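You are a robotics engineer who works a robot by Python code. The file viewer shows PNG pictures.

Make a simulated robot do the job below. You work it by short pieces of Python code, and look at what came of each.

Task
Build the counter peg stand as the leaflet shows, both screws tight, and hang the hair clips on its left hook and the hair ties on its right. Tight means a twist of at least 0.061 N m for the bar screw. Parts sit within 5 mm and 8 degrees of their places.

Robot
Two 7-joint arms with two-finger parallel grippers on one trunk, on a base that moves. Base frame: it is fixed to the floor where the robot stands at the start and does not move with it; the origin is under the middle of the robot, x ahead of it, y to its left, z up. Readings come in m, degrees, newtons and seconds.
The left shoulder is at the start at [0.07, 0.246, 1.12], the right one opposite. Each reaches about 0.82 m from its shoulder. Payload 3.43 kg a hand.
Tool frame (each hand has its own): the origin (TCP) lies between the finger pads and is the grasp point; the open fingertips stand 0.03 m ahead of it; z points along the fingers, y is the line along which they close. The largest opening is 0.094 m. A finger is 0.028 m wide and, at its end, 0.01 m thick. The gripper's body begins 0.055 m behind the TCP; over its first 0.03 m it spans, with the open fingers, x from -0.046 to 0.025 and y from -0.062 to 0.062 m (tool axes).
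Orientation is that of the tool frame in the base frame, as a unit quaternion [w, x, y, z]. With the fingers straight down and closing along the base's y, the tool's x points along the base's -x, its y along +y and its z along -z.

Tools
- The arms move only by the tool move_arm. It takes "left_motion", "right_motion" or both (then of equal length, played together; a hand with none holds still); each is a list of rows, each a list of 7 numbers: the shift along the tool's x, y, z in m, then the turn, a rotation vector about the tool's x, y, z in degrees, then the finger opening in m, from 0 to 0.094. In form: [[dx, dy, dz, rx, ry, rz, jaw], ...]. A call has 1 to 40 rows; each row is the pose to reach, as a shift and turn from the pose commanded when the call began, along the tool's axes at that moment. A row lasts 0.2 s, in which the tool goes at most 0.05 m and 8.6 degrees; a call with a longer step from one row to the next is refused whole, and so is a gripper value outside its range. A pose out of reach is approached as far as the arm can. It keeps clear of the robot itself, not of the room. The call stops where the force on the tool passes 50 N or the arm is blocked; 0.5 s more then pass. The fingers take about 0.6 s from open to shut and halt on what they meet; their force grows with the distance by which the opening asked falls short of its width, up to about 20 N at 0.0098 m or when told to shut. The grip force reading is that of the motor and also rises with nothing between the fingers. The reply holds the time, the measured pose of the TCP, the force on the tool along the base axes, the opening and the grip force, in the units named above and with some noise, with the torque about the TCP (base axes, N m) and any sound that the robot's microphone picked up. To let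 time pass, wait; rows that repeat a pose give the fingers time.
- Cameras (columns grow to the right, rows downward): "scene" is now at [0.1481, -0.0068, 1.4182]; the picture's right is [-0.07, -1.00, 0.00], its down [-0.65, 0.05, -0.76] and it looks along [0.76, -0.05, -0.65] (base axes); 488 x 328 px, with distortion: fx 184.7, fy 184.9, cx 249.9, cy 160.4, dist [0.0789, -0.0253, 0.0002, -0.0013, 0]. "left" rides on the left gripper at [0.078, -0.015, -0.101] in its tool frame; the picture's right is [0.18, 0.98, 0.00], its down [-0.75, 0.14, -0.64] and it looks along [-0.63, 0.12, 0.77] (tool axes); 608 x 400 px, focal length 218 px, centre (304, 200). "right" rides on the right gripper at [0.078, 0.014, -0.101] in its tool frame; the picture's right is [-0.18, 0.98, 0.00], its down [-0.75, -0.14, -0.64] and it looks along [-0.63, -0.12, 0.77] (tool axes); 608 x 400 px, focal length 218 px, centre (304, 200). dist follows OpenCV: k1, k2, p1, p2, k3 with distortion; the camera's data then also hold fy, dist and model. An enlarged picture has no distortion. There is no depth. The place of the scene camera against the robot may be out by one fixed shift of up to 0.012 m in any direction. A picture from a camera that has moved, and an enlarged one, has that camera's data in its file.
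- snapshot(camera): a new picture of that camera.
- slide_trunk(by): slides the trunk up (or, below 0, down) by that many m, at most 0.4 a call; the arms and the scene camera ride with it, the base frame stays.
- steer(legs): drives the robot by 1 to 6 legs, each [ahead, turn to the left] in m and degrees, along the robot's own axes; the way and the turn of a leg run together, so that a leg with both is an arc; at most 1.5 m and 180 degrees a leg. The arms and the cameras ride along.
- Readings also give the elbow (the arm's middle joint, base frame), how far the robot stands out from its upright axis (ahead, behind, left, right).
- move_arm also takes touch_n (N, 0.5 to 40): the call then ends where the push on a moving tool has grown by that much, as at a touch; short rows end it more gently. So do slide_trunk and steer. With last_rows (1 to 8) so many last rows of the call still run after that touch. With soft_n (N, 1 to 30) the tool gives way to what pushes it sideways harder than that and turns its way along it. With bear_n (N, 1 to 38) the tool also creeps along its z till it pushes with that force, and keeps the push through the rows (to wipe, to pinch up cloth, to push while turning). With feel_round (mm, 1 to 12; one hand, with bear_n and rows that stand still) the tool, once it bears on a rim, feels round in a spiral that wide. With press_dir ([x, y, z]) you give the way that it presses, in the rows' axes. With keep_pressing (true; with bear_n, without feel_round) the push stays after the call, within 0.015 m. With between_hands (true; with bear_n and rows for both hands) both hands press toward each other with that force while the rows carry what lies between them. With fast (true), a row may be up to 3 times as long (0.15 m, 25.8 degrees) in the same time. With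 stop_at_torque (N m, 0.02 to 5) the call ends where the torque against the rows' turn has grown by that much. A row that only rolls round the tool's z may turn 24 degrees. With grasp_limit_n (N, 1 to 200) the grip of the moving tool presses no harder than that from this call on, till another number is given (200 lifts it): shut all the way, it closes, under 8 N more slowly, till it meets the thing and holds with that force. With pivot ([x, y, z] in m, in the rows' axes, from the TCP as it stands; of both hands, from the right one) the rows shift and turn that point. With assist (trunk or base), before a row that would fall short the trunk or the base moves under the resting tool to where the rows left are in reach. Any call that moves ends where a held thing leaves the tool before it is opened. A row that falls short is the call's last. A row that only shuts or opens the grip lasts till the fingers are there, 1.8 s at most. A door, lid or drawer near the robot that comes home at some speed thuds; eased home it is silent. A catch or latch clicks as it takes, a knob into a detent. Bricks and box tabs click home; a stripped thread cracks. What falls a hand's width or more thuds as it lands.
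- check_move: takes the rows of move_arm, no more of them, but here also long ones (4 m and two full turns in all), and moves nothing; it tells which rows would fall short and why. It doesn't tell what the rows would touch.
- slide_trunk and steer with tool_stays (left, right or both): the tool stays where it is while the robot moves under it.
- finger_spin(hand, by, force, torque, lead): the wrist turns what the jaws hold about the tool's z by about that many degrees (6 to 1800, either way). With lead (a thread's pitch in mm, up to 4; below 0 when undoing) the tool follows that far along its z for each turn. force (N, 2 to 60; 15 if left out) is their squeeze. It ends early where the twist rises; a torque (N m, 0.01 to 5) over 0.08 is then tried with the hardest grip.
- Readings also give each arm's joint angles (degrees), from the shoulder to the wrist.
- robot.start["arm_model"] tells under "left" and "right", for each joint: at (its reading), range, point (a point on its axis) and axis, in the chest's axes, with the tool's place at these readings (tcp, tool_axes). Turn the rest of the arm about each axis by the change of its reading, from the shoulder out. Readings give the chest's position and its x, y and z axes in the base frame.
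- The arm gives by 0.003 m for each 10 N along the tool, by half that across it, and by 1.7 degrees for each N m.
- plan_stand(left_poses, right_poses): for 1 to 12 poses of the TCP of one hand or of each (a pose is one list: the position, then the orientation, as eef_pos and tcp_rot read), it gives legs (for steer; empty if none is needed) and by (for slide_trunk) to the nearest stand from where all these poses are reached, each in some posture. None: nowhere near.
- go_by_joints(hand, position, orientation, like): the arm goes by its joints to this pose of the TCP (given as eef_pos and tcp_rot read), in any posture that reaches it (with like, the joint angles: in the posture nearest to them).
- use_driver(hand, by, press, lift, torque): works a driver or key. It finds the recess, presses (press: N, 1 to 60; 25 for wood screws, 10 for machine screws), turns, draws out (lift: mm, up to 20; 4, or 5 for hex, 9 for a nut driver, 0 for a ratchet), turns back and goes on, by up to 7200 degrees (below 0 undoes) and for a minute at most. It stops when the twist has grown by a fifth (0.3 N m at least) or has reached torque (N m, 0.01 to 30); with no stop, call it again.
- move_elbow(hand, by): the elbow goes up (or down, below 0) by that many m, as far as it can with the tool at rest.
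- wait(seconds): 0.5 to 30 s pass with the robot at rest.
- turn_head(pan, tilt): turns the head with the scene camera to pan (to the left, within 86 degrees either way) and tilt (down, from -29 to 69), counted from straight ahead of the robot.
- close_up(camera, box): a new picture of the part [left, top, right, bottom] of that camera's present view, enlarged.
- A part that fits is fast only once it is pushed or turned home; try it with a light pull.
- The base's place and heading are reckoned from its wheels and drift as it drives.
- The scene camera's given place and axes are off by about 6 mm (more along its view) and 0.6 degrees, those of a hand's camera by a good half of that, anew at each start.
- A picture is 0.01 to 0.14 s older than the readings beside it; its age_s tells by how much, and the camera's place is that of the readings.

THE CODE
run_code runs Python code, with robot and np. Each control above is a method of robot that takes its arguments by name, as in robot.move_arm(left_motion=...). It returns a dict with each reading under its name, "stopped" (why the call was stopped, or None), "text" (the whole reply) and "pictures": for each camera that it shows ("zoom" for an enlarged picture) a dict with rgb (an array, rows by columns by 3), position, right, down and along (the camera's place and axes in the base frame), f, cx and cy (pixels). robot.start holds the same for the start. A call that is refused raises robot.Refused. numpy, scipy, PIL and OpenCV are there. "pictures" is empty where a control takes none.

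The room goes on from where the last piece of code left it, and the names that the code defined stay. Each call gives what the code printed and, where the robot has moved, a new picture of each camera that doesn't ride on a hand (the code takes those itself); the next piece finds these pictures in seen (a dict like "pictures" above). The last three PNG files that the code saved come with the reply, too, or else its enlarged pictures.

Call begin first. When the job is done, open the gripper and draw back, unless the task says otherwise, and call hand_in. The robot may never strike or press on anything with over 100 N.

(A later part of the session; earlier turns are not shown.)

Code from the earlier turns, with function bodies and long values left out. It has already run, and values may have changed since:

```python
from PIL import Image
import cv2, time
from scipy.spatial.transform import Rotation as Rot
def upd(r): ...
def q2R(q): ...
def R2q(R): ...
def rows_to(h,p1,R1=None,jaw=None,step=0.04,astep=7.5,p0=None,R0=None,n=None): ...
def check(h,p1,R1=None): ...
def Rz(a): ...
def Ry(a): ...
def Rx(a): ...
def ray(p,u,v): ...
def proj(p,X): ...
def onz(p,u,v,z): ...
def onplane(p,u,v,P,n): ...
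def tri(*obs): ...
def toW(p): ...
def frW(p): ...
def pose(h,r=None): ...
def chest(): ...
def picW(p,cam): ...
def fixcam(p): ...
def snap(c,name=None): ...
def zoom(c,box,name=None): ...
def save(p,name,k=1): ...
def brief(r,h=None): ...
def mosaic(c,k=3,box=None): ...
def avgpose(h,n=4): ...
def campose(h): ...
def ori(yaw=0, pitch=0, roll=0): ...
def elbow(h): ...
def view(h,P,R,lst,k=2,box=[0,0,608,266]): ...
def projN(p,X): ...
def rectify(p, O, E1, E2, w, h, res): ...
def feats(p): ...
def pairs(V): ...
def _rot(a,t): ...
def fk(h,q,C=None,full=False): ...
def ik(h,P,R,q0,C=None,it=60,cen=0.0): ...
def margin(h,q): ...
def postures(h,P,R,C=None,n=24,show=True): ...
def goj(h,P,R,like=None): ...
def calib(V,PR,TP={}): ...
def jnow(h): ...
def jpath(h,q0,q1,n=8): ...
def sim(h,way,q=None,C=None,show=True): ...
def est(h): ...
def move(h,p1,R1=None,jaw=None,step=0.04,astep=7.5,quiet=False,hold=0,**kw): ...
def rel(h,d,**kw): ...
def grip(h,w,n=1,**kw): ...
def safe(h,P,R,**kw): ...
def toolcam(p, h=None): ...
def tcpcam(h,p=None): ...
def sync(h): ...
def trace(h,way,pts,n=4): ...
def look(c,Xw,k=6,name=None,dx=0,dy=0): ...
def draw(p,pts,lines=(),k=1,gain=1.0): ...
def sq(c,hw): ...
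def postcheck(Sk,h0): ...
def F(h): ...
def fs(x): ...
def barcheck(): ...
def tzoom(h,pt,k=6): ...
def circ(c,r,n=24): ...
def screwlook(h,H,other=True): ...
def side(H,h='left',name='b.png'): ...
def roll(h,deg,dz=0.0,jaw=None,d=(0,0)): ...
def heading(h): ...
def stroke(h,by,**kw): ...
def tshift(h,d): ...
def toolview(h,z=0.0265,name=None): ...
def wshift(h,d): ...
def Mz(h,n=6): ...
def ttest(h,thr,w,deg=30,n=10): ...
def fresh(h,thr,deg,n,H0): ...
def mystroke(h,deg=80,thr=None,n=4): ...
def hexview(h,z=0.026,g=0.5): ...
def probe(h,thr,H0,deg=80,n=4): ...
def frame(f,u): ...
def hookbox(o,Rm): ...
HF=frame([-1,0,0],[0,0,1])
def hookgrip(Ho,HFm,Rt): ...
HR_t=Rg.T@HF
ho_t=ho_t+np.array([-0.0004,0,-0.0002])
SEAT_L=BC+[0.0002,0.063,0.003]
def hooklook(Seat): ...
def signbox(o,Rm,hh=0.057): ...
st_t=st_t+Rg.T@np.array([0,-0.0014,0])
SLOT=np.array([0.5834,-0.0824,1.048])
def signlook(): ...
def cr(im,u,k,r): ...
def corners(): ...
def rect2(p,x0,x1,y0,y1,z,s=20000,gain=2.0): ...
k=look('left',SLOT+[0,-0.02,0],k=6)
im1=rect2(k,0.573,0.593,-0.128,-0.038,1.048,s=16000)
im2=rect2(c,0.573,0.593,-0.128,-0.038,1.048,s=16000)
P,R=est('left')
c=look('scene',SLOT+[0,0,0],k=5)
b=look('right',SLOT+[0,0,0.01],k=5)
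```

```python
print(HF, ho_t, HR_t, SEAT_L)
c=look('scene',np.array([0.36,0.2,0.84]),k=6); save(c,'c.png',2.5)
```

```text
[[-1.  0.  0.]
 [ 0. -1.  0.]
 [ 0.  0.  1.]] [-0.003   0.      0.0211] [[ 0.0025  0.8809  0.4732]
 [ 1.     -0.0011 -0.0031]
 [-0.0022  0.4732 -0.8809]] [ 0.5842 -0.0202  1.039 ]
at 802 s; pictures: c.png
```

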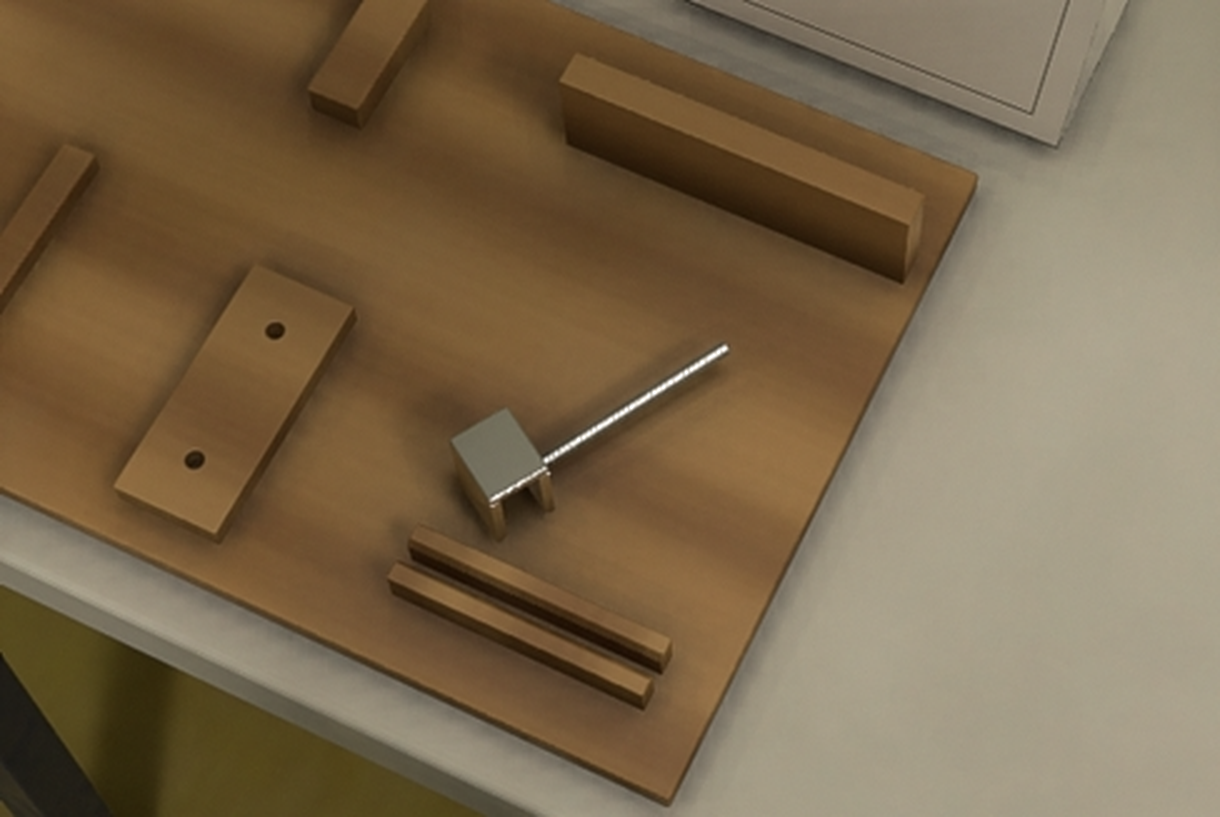

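```python
cs=np.array([onz(c,u/2.5,v/2.5,0.856) for u,v in [(452,442),(507,410),(548,466),(492,500)]])
print(cs, cs.mean(0), np.linalg.norm(cs-np.roll(cs,1,0),axis=1))
tip=onz(c,727/2.5,348/2.5,0.8405); H1o=cs.mean(0); f=tip-H1o; yawf=np.degrees(np.arctan2(f[1],f[0])); print(tip,np.linalg.norm(f[:2]),yawf)
hd=yawf+270
Rg=ori(hd,0,0); print(Rg)
way=[(np.array([0.50,0.0,1.15]),ori(90,0,0)),(np.array([0.42,0.12,1.10]),ori(160,0,0)),(np.array([0.35,0.2,1.02]),Rg),(H1o+[0,0,0.08],Rg),(H1o+[0,0,0.022],Rg)]
sim('left',way)
print(jnow('left'))
```

```text
[[0.3302 0.2271 0.856 ]
 [0.3435 0.2189 0.856 ]
 [0.3345 0.2029 0.856 ]
 [0.3208 0.2112 0.856 ]] [0.3322 0.215  0.856 ] [0.0185 0.0156 0.0183 0.0159]
[0.3882 0.1802 0.8405] 0.0659275594325021 -31.929632939883156
[[ 0.5289  0.8487  0.    ]
 [ 0.8487 -0.5289  0.    ]
 [ 0.      0.     -1.    ]]
[0.5  0.   1.15] [115.  15.  78.  83.  80. 107. -59.] err 0.0000 m 33 elbow [0.33 0.29 1.34]
[0.42 0.12 1.1 ] [117.  43.  73. 117.  78. 100.  19.] err 0.0000 m 27 elbow [0.28 0.42 1.32]
[0.35 0.2  1.02] [112.  66.  65. 138.  63.  96.  99.] err 0.0000 m 6 elbow [0.21 0.5  1.27]
[0.332 0.215 0.936] [102.  68.  57. 138.  52.  86. 104.] err 0.0000 m 5 elbow [0.2  0.5  1.24]
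[0.332 0.215 0.878] [ 94.  64.  54. 133.  46.  78. 110.] err 0.0000 m 8 elbow [0.22 0.5  1.22]
[102.1   6.6  88.8  57.7  83.5  96.8 -68.4]
at 802 s; pictures: none, as the robot has not moved
```

```python
safe('left',way[0][0],way[0][1],jaw=0.034)
safe('left',way[1][0],way[1][1])
safe('left',np.array([0.36,0.2,0.99]),Rg)
safe('left',H1o+[0,0,0.065],Rg,hold=1)
k=look('left',H1o,k=4); c=look('scene',H1o,k=6)
Fh=frame([np.cos(np.radians(yawf)),np.sin(np.radians(yawf)),0],[0,0,1])
Image.fromarray(draw(k,[],hookbox(H1o,Fh),k=2,gain=1.2)).save('a.png'); Image.fromarray(draw(c,[],hookbox(H1o,Fh),k=2.5,gain=1.2)).save('c.png')
```

```text
left pos [ 0.5022 -0.0014  1.1501] x [ 0.003 -1.    -0.   ] z [ 0.003  0.    -1.   ] F [-0.4 -1.1  0.3] M [ 0.01  0.01 -0.01] w 0.0341 g 0.1 J [113.  15.  80.  82.  78. 109. -59.]
   elbow [0.34 0.29 1.33]
left pos [0.4219 0.1198 1.0997] x [ 0.94  -0.342  0.002] z [ 0.002 -0.    -1.   ] F [-0.   0.4 -0.5] M [0.   0.   0.02] w 0.0341 g 0.0 J [109.  44.  81. 117.  70. 107.  17.]
   elbow [0.29 0.43 1.29]
left pos [0.3583 0.2018 0.9891] x [0.528 0.849 0.   ] z [ 0.004 -0.002 -1.   ] F [0.4 0.3 0. ] M [0.   0.   0.01] w 0.0341 g 0.1 J [ 93.  67.  78. 136.  54.  99.  97.]
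   elbow [0.21 0.5  1.22]
left pos [0.3326 0.2182 0.9214] x [0.528 0.849 0.001] z [ 0.003 -0.001 -1.   ] F [ 2.2 -0.6  0.3] M [-0.    0.01  0.02] w 0.0341 g 0.1 J [ 86.  70.  71. 138.  45.  90. 101.]
   elbow [0.2  0.51 1.2 ]
at 810 s; pictures: scene, a.png, c.png
```

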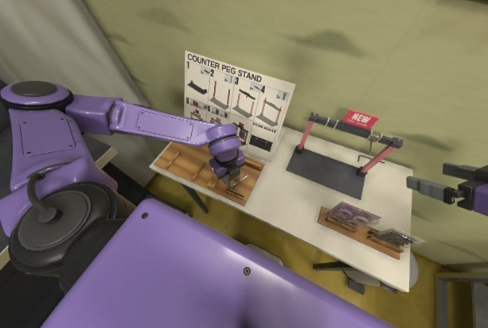

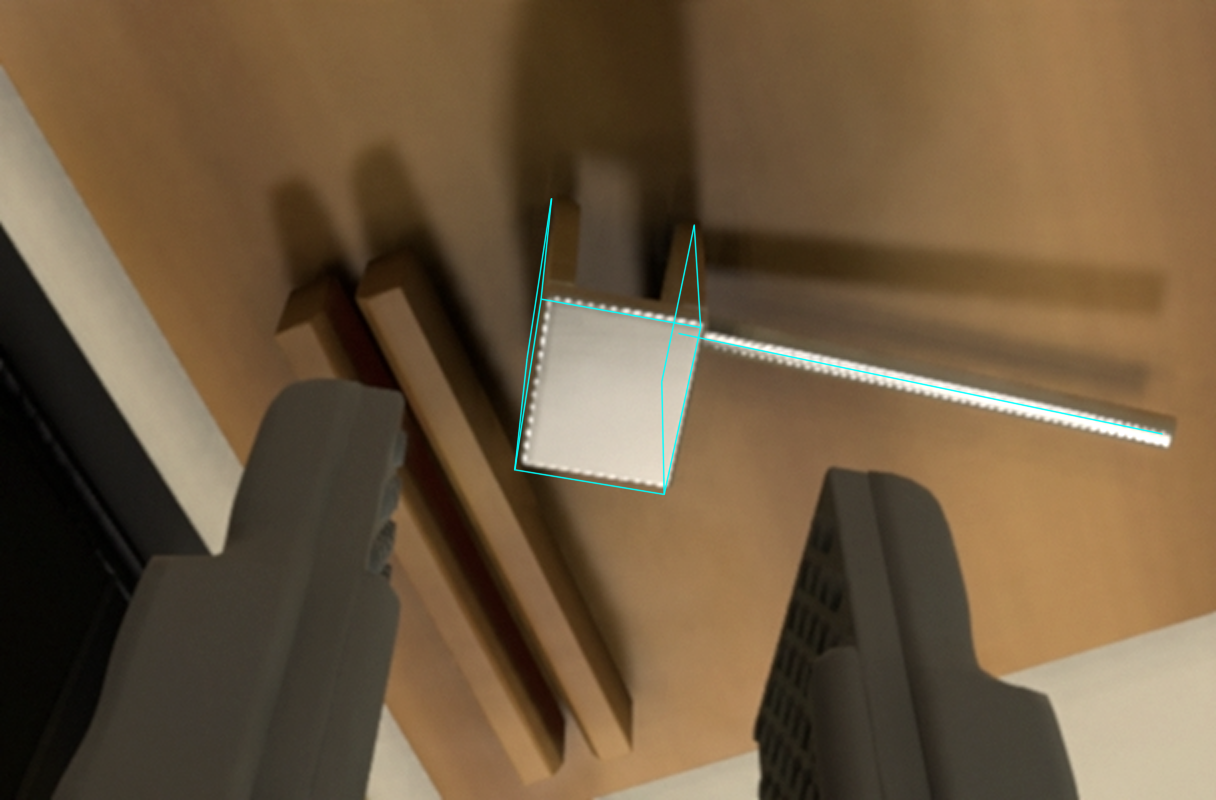

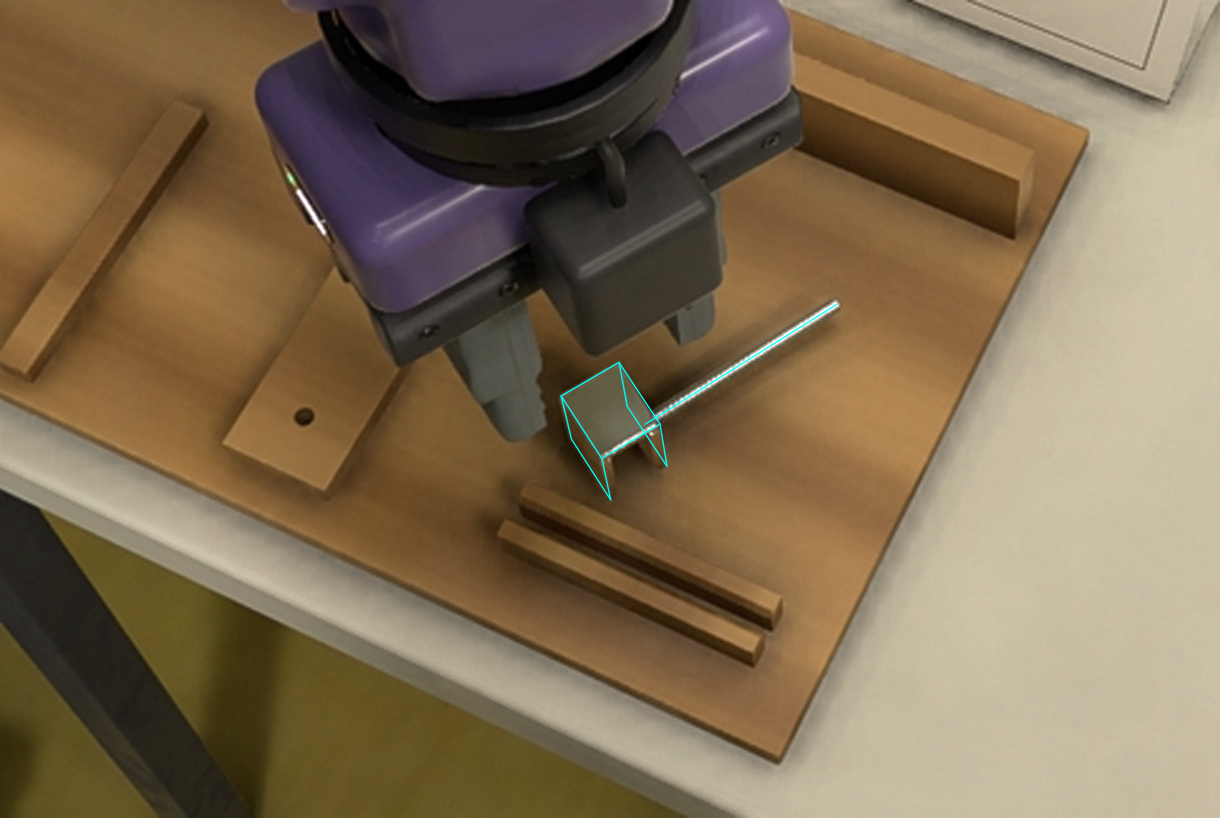

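```python
H1o=H1o+[0.0004,0,0]
move('left',H1o+[0,0,0.04],Rg,jaw=0.028,step=0.01,touch_n=4)
move('left',H1o+[0,0,0.022],Rg,step=0.003,touch_n=3)
k,tc=tzoom('left',[0,0,0.03],k=5); c=look('scene',H1o,k=6)
Image.fromarray(draw(tc,[],hookbox(np.array([0,0,0.022]),Rg.T@Fh),k=2,gain=1.3)).save('a.png'); Image.fromarray(draw(c,[],hookbox(H1o,Fh),k=2.5,gain=1.2)).save('c.png')
```

```text
left pos [0.3315 0.2149 0.896 ] x [0.528 0.849 0.   ] z [ 0.  0. -1.] F [ 0.8 -0.1 -0.1] M [-0.01 -0.    0.  ] w 0.0279 g 0.1 J [ 81.  69.  71. 135.  42.  88. 103.]
left pos [0.3319 0.213  0.8787] x [0.528 0.849 0.   ] z [ 0.  0. -1.] F [ 0.6 -0.3  0. ] M [-0.01 -0.   -0.03] w 0.0279 g 0.1 J [ 79.  67.  70. 133.  40.  85. 105.]
at 813 s; pictures: scene, a.png, c.png
```

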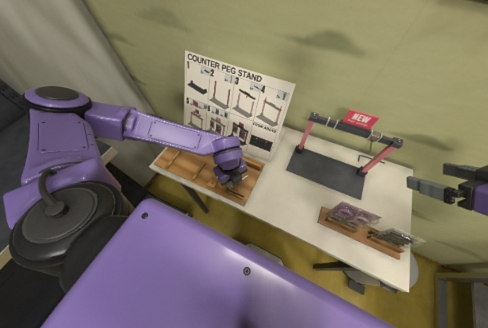

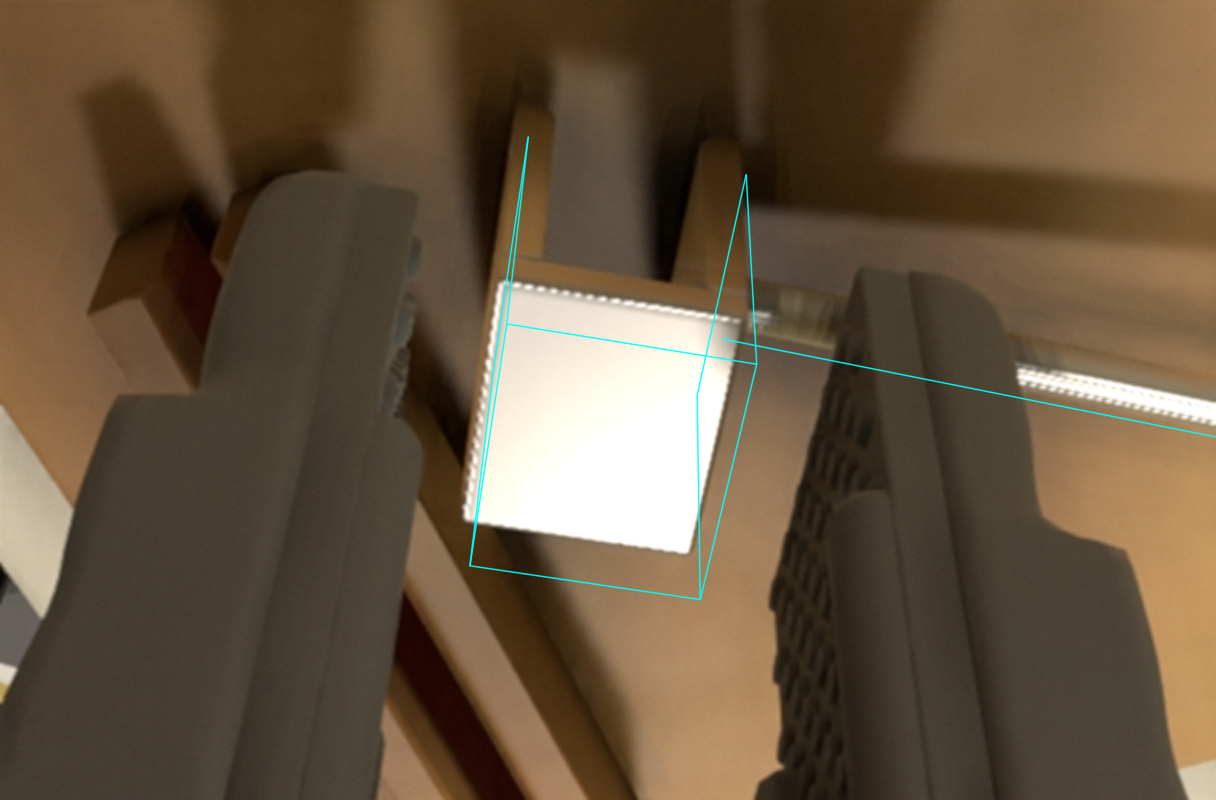

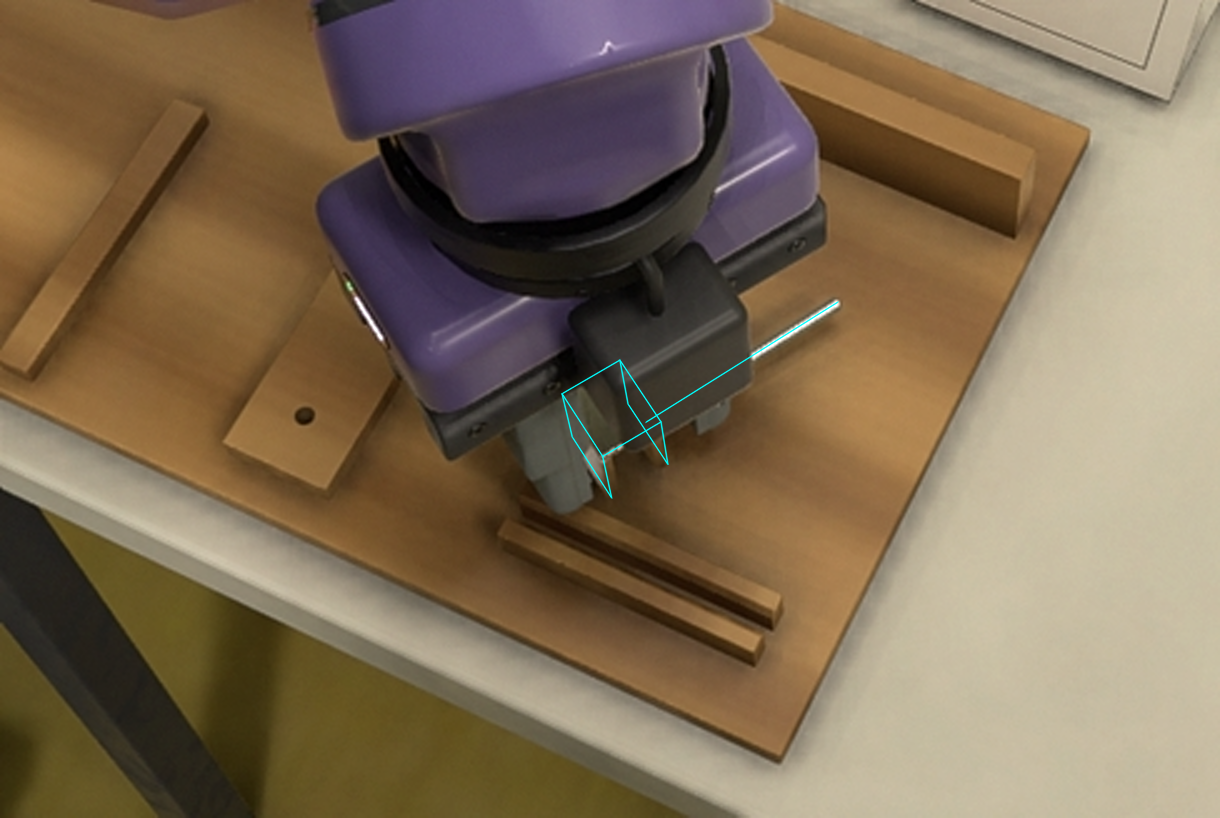

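```python
ct=np.array([onz(tc,u/2,v/2,0.0225) for u,v in [(497,279),(745,319),(694,556),(460,522)]]); print(ct,ct.mean(0))
d=ct.mean(0); d[2]=0
P,R=est('left'); move('left',P+R@d+[0,0,-0.0007],R,step=0.002,hold=1)
grip('left',0.0,grasp_limit_n=10); grip('left',0.0,grasp_limit_n=200)
k,tc=tzoom('left',[0,0,0.03],k=5)
Image.fromarray(draw(tc,[],hookbox(np.array([0,0,0.022]),Rg.T@Fh),k=2,gain=1.3)).save('a.png')
```

```text
[[ 0.0126 -0.0092  0.0225]
 [ 0.0127  0.0068  0.0225]
 [-0.0065  0.0071  0.0225]
 [-0.0066 -0.0093  0.0225]] [ 0.0031 -0.0011  0.0225]
left pos [0.3324 0.2158 0.8768] x [0.528 0.849 0.001] z [ 0.003 -0.001 -1.   ] F [-0.6 -0.4 -0.3] M [ 0.   -0.02 -0.03] w 0.0279 g 0.0 J [ 79.  68.  70. 133.  40.  85. 104.]
left pos [0.3324 0.2159 0.8768] x [0.528 0.849 0.001] z [ 0.003 -0.001 -1.   ] F [-0.6  0.2  0.9] M [ 0.08  0.02 -0.03] w 0.0167 g 6.3 J [ 79.  67.  70. 133.  40.  85. 104.]
left pos [0.3324 0.2158 0.8768] x [0.528 0.849 0.   ] z [ 0.  0. -1.] F [0.2 0.7 0.9] M [-0.    0.01 -0.04] w 0.0163 g 18.9 J [ 79.  67.  70. 133.  40.  85. 104.]
at 815 s; pictures: scene, a.png
```

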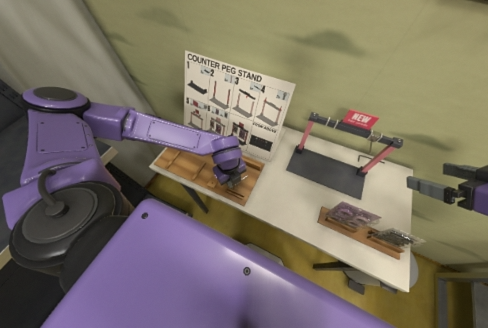

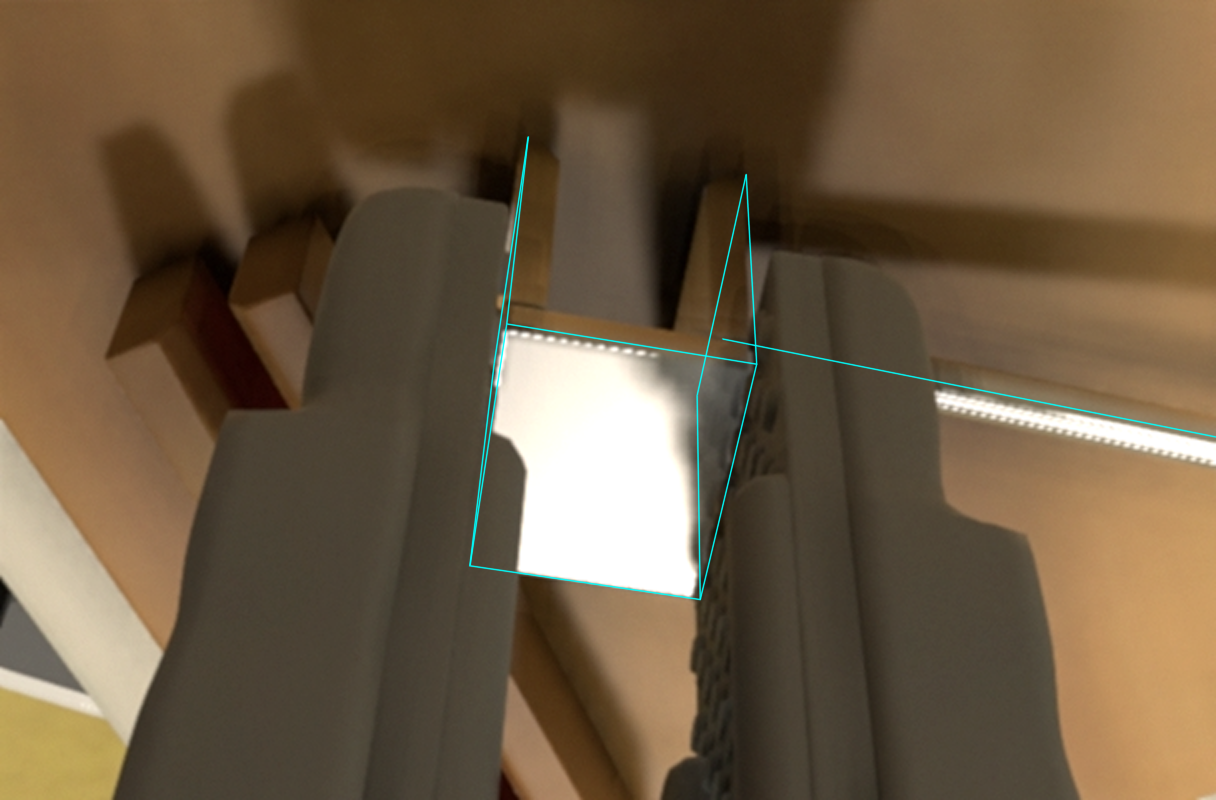

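```python
rel('left',(0,0,0.02),step=0.005,quiet=True)
safe('left',np.array([0.35,0.2,0.97]),Rg)
safe('left',np.array([0.43,0.11,1.08]),ori(160,0,0))
Rp=ori(90,0,0)
safe('left',np.array([0.52,-0.012,1.115]),Rp)
ho_t=np.array([-0.0003,0,0.0215]); HR_t=Rp.T@HF
safe('left',np.array([0.5838,-0.017,1.105]),Rp,step=0.02,hold=1)
k,tc,b,c=hooklook(SEAT_L)
Image.fromarray(draw(tc,[],hookbox(ho_t,HR_t),k=2,gain=1.3)).save('a.png')
```

```text
left pos [0.3486 0.1994 0.9725] x [0.528 0.849 0.   ] z [ 0.  0. -1.] F [-0.3 -0.3 -0.3] M [0.01 0.   0.02] w 0.0163 g 19.1 J [ 91.  67.  76. 137.  51.  97. 100.]
   elbow [0.21 0.5  1.22]
left pos [0.4293 0.1076 1.079 ] x [ 0.939 -0.344 -0.004] z [-0.004  0.    -1.   ] F [-0.2  1.3 -0.7] M [ 0.02 -0.02  0.01] w 0.0163 g 19.1 J [106.  42.  80. 115.  69. 105.  19.]
   elbow [0.3  0.42 1.28]
left pos [ 0.5206 -0.0118  1.1155] x [-0.005 -1.    -0.001] z [-0.001  0.001 -1.   ] F [-0.4  0.1 -1.1] M [ 0.   -0.01 -0.02] w 0.0163 g 19.4 J [110.  11.  78.  77.  78. 105. -60.]
   elbow [0.35 0.27 1.31]
left pos [ 0.5819 -0.0164  1.1043] x [-0.002 -1.    -0.003] z [-0.003  0.003 -1.   ] F [-0.4 -1.1 -0.2] M [-0.03  0.02 -0.04] w 0.0163 g 19.0 J [107.   2.  74.  56.  78. 106. -72.]
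   elbow [0.35 0.23 1.3 ]
at 824 s; pictures: scene, b.png, c.png, a.png
```

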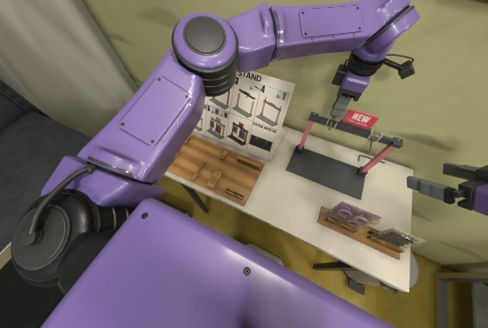

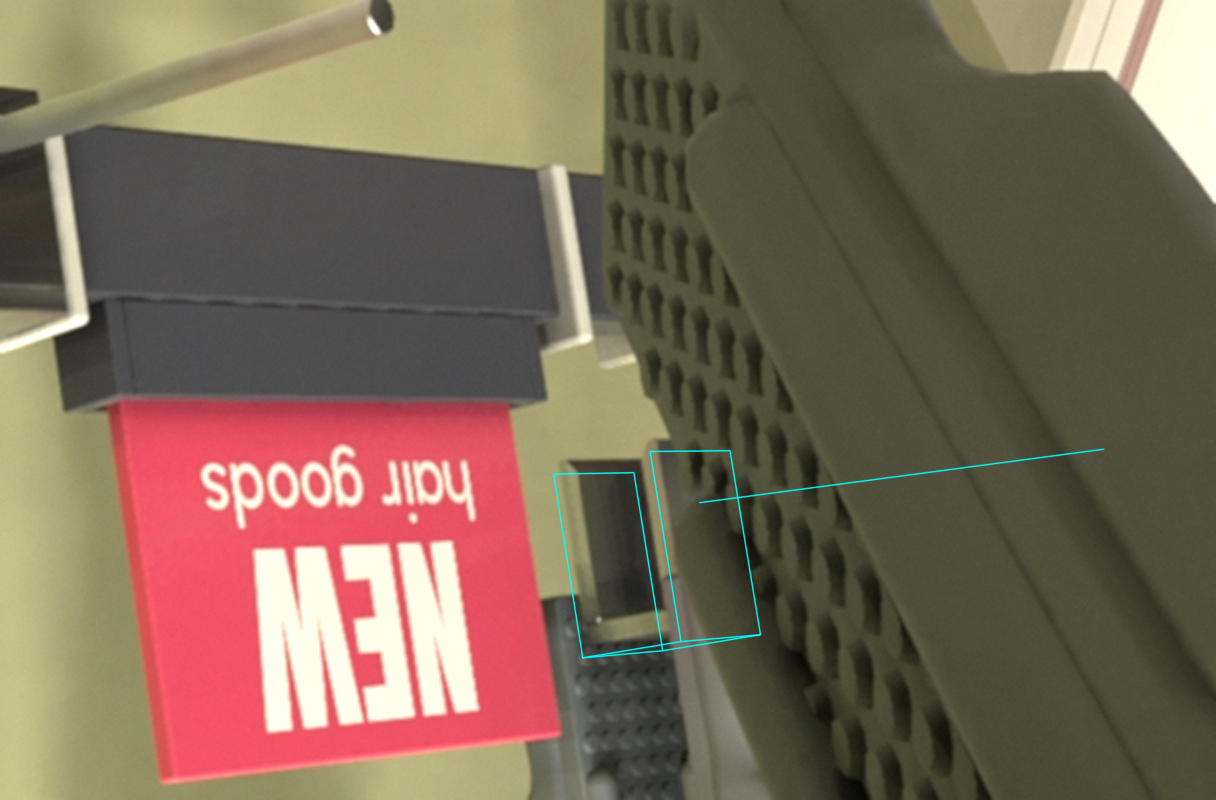

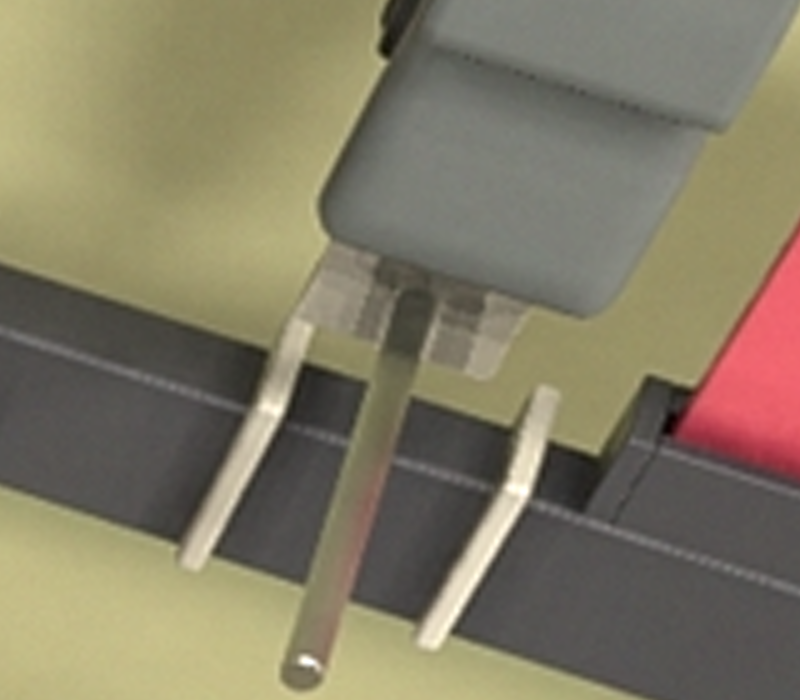

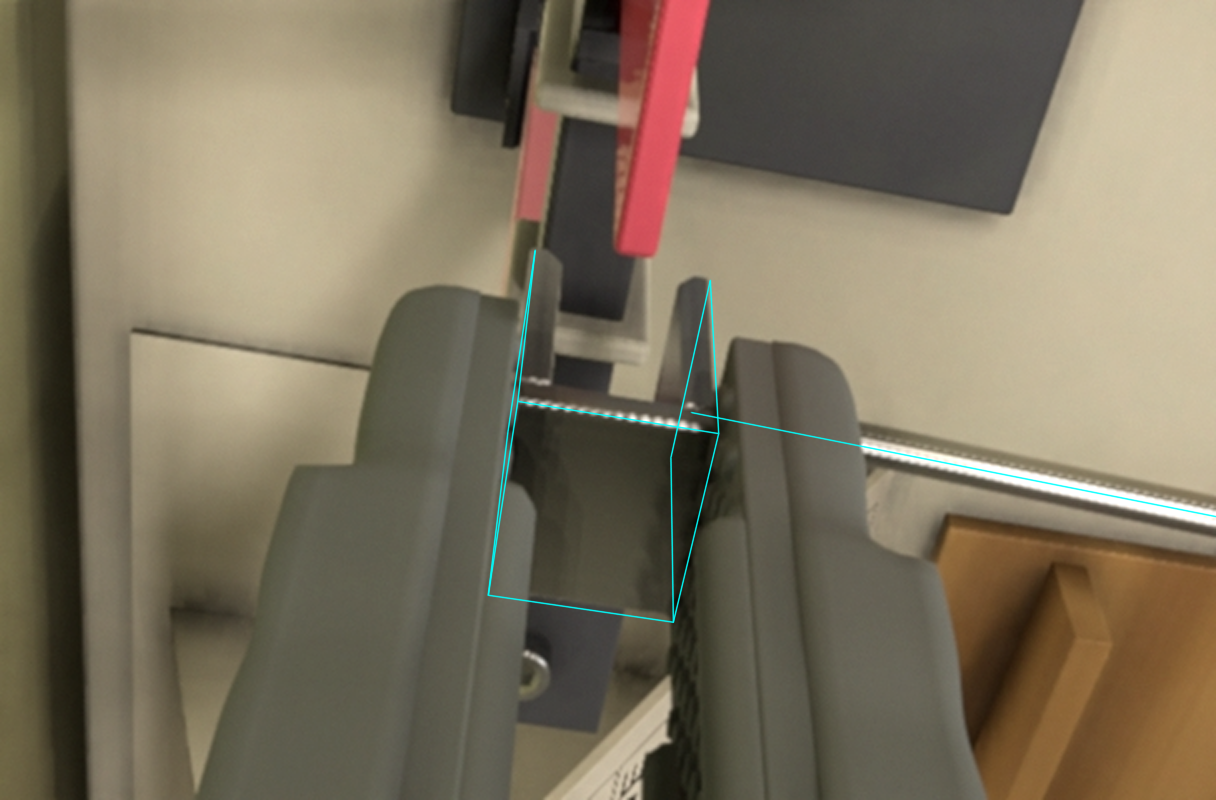

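```python
move('left',np.array([0.5842,-0.0195,1.0925]),Rp,step=0.003,touch_n=3)
def seatlook():
    P,R=est('left'); o=P+R@ho_t
    k,tc=tzoom('left',[0,0,0.05],k=6); c=look('scene',SEAT_L+[0,0,0.008],k=6)
    Image.fromarray(draw(k,[],gain=1.6,k=2)).save('a.png')
    u=proj(c,SEAT_L); x0,y0=int(u[0])-80,int(u[1])-80
    Image.fromarray(draw(c,[],k=5,gain=1.5)[y0*5:y0*5+700,x0*5:x0*5+800]).save('c.png')
    return k,tc,c
k,tc,c=seatlook()
```

```text
left pos [ 0.5851 -0.0192  1.0915] x [-0.002 -1.    -0.001] z [-0.001  0.001 -1.   ] F [ 0.8  0.4 -0.8] M [-0.    0.03  0.01] w 0.0163 g 18.9 J [105.   1.  74.  55.  78. 105. -72.]
at 826 s; pictures: scene, a.png, c.png
```

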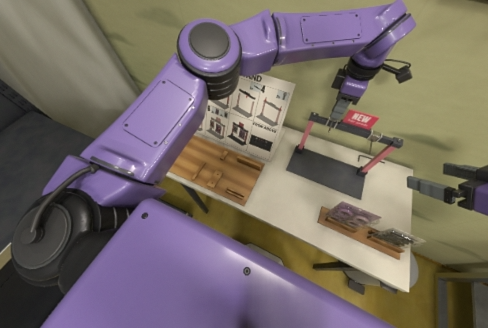

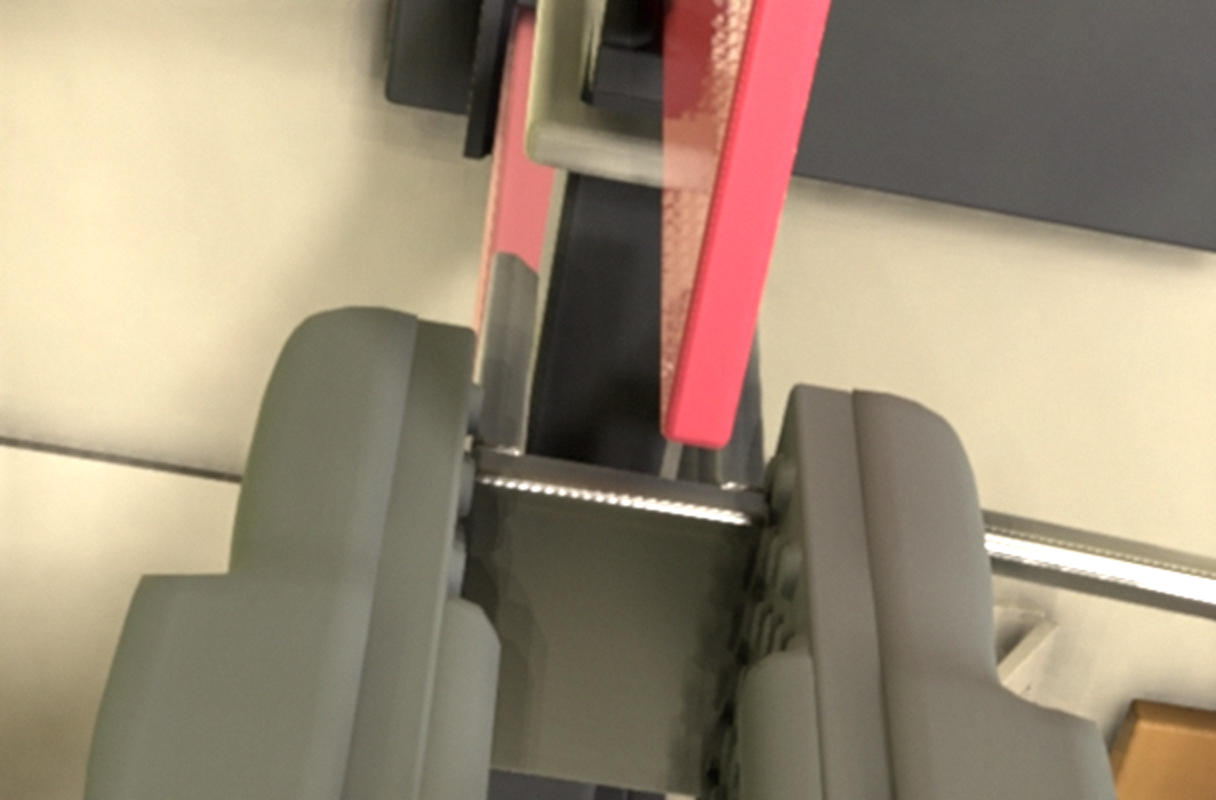

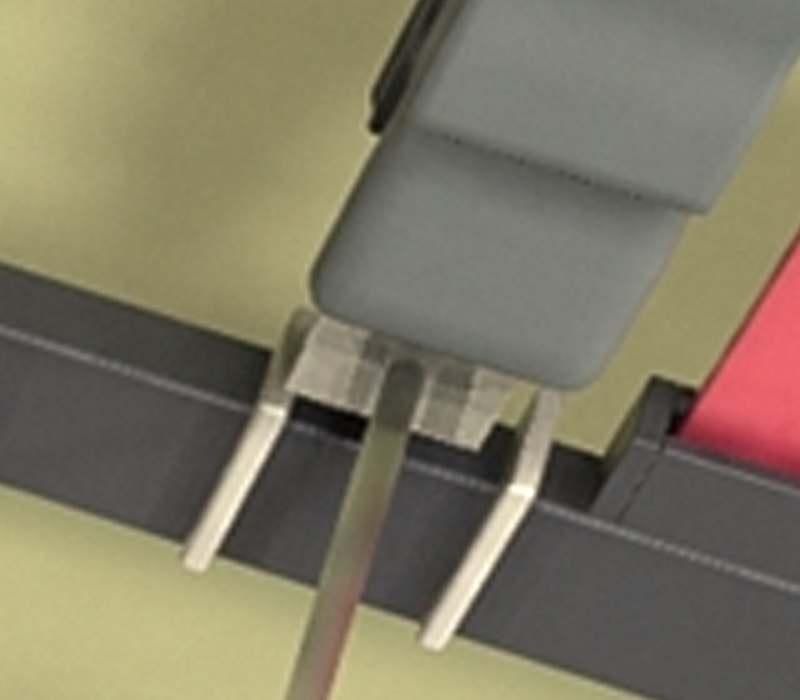

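```python
rel('left',(-0.0004,-0.0022,-0.002),step=0.001,hold=1)
k,tc,c=seatlook()
```

```text
left pos [ 0.5854 -0.0206  1.0903] x [-0.002 -1.    -0.001] z [-0.001  0.001 -1.   ] F [-0.4  0.1 -0.2] M [-0.    0.01  0.02] w 0.0163 g 19.4 J [105.   1.  74.  54.  78. 105. -72.]
at 827 s; pictures: scene, a.png, c.png
```

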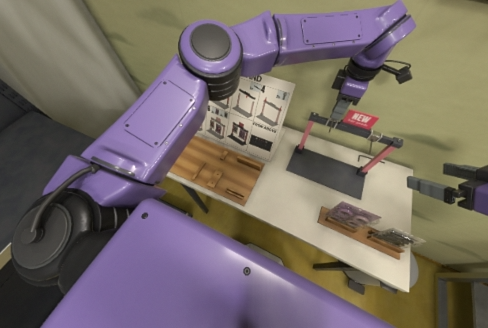

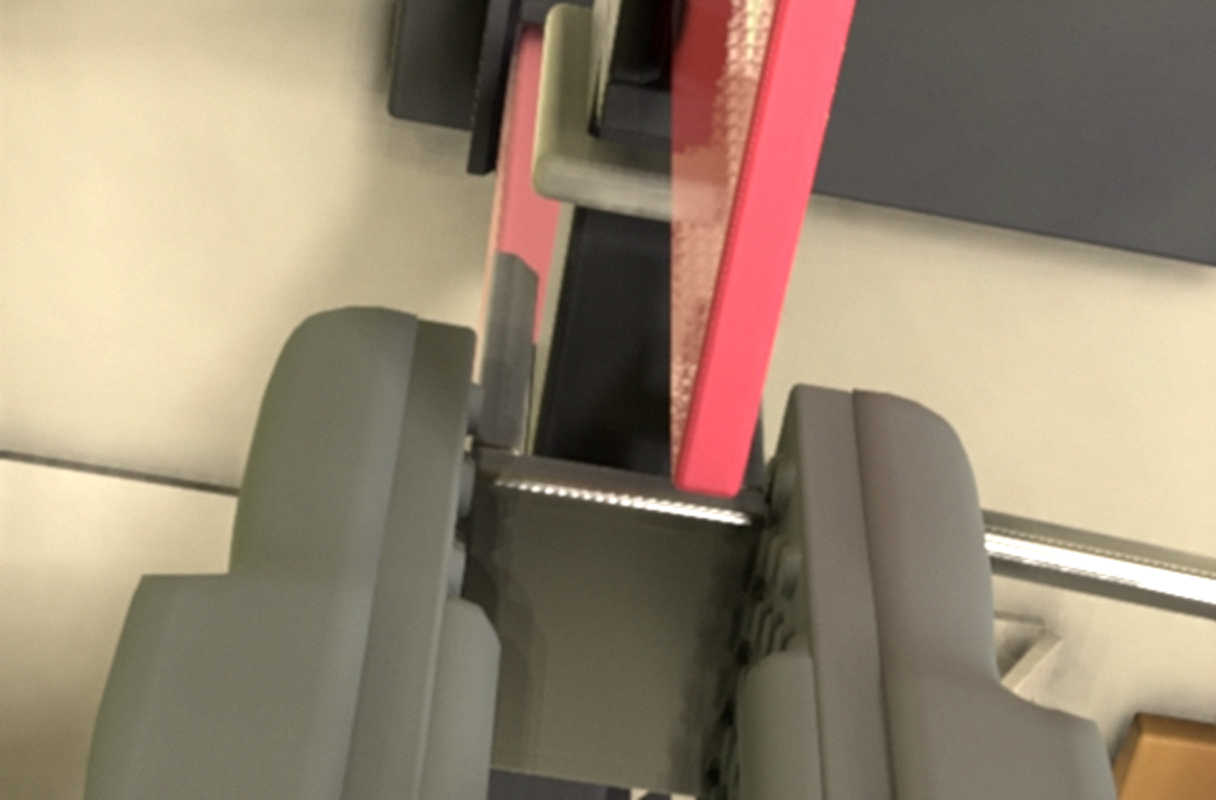

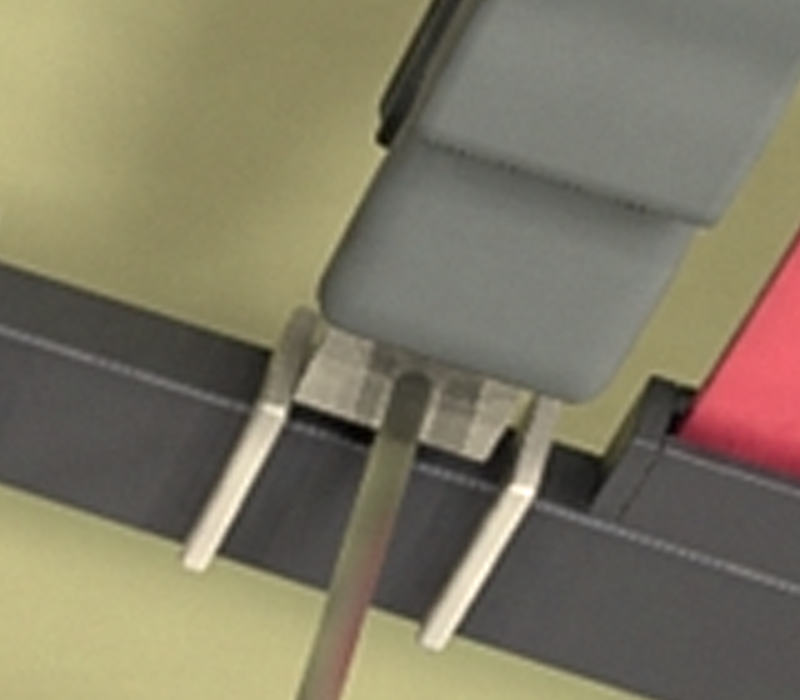

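```python
rel('left',(-0.0011,-0.0008,0),step=0.001,hold=1)
rel('left',(0,0,-0.024),step=0.0012,touch_n=3)
k,tc,c=seatlook()
```

```text
left pos [ 0.584  -0.021   1.0888] x [-0.002 -1.    -0.001] z [-0.001  0.001 -1.   ] F [ 0.2 -0.5 -1. ] M [ 0.01  0.01 -0.03] w 0.0163 g 18.9 J [105.   1.  74.  54.  78. 105. -72.]
left pos [ 0.5832 -0.0219  1.0706] x [-0.002 -1.    -0.001] z [-0.001  0.001 -1.   ] F [ 0.2 -1.  -0.2] M [0.01 0.03 0.  ] w 0.0163 g 18.8 J [103.   1.  74.  56.  78. 102. -70.]
STOPPED: stopped in row 21 (left hand): the force on the tool changed by as much as was asked; the commanded pose now lies on the row's line, as far along as the tool got
  > stopped in row 21 (left hand): the force on the tool changed by as much as was asked; the commanded pose now lies on the row's line, as far along as the tool got
at 832 s; pictures: scene, a.png, c.png
```

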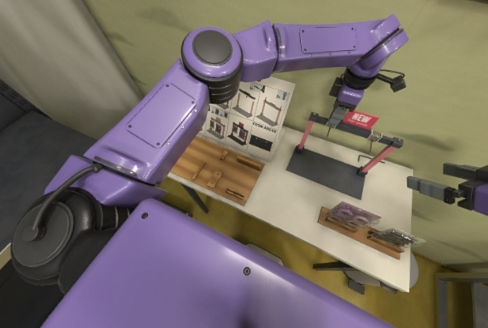

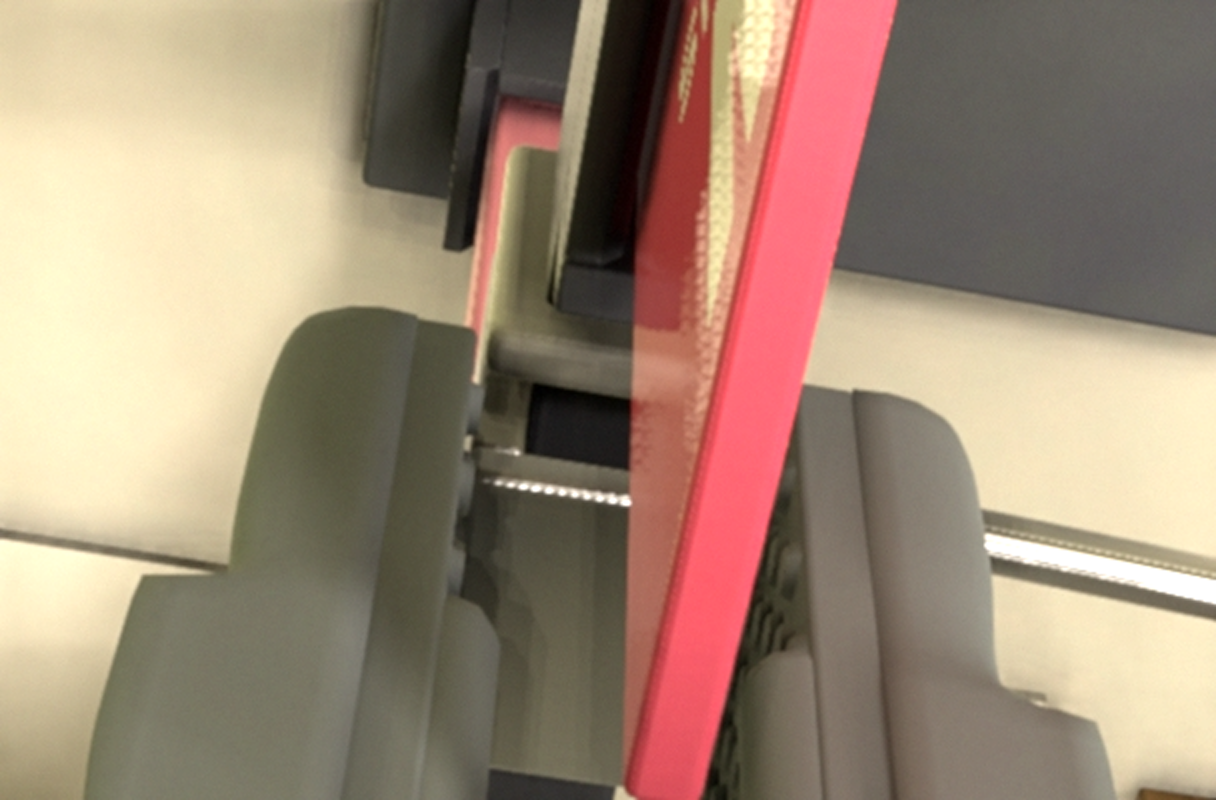

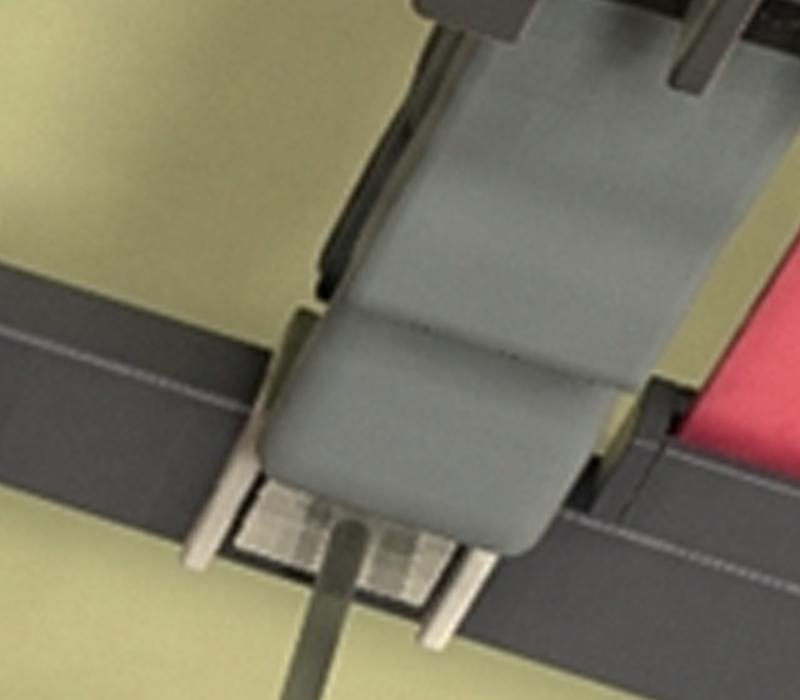

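```python
grip('left',0.0205,n=2); grip('left',0.028)
rel('left',(0,0.002,0.03),step=0.006,touch_n=5)
c=look('scene',SEAT_L+[0,-0.05,0.0],k=5)
SEAT_R2=np.array([0.5838,-0.144,1.039])
Image.fromarray(draw(c,[],hookbox(SEAT_L,HF)+hookbox(SEAT_R2,HF),k=2.5,gain=1.3)).save('c.png')
Image.fromarray(draw(c,[],[],k=2.5,gain=1.3)).save('b.png')
k,tc=tzoom('left',[0,0,0.06],k=4); Image.fromarray(draw(k,[],gain=1.4,k=2)).save('a.png')
```

```text
left pos [ 0.5834 -0.021   1.0701] x [-0.002 -1.    -0.001] z [-0.001  0.001 -1.   ] F [-0.6 -0.1 -0.1] M [-0.    0.01  0.02] w 0.0203 g 0.0 J [103.   1.  74.  56.  78. 102. -70.]
left pos [ 0.5836 -0.0214  1.0699] x [-0.002 -1.    -0.001] z [-0.001  0.001 -1.   ] F [ 0.2 -0.1  0.5] M [0.05 0.03 0.05] w 0.0281 g 0.0 J [103.   1.  74.  56.  78. 102. -70.]
left pos [ 0.5843 -0.0174  1.1001] x [-0.002 -1.     0.   ] z [ 0.  0. -1.] F [-0.6 -0.7 -0.2] M [-0.03 -0.    0.  ] w 0.0281 g 0.1 J [106.   2.  74.  55.  78. 106. -72.]
at 835 s; pictures: scene, c.png, b.png, a.png
```

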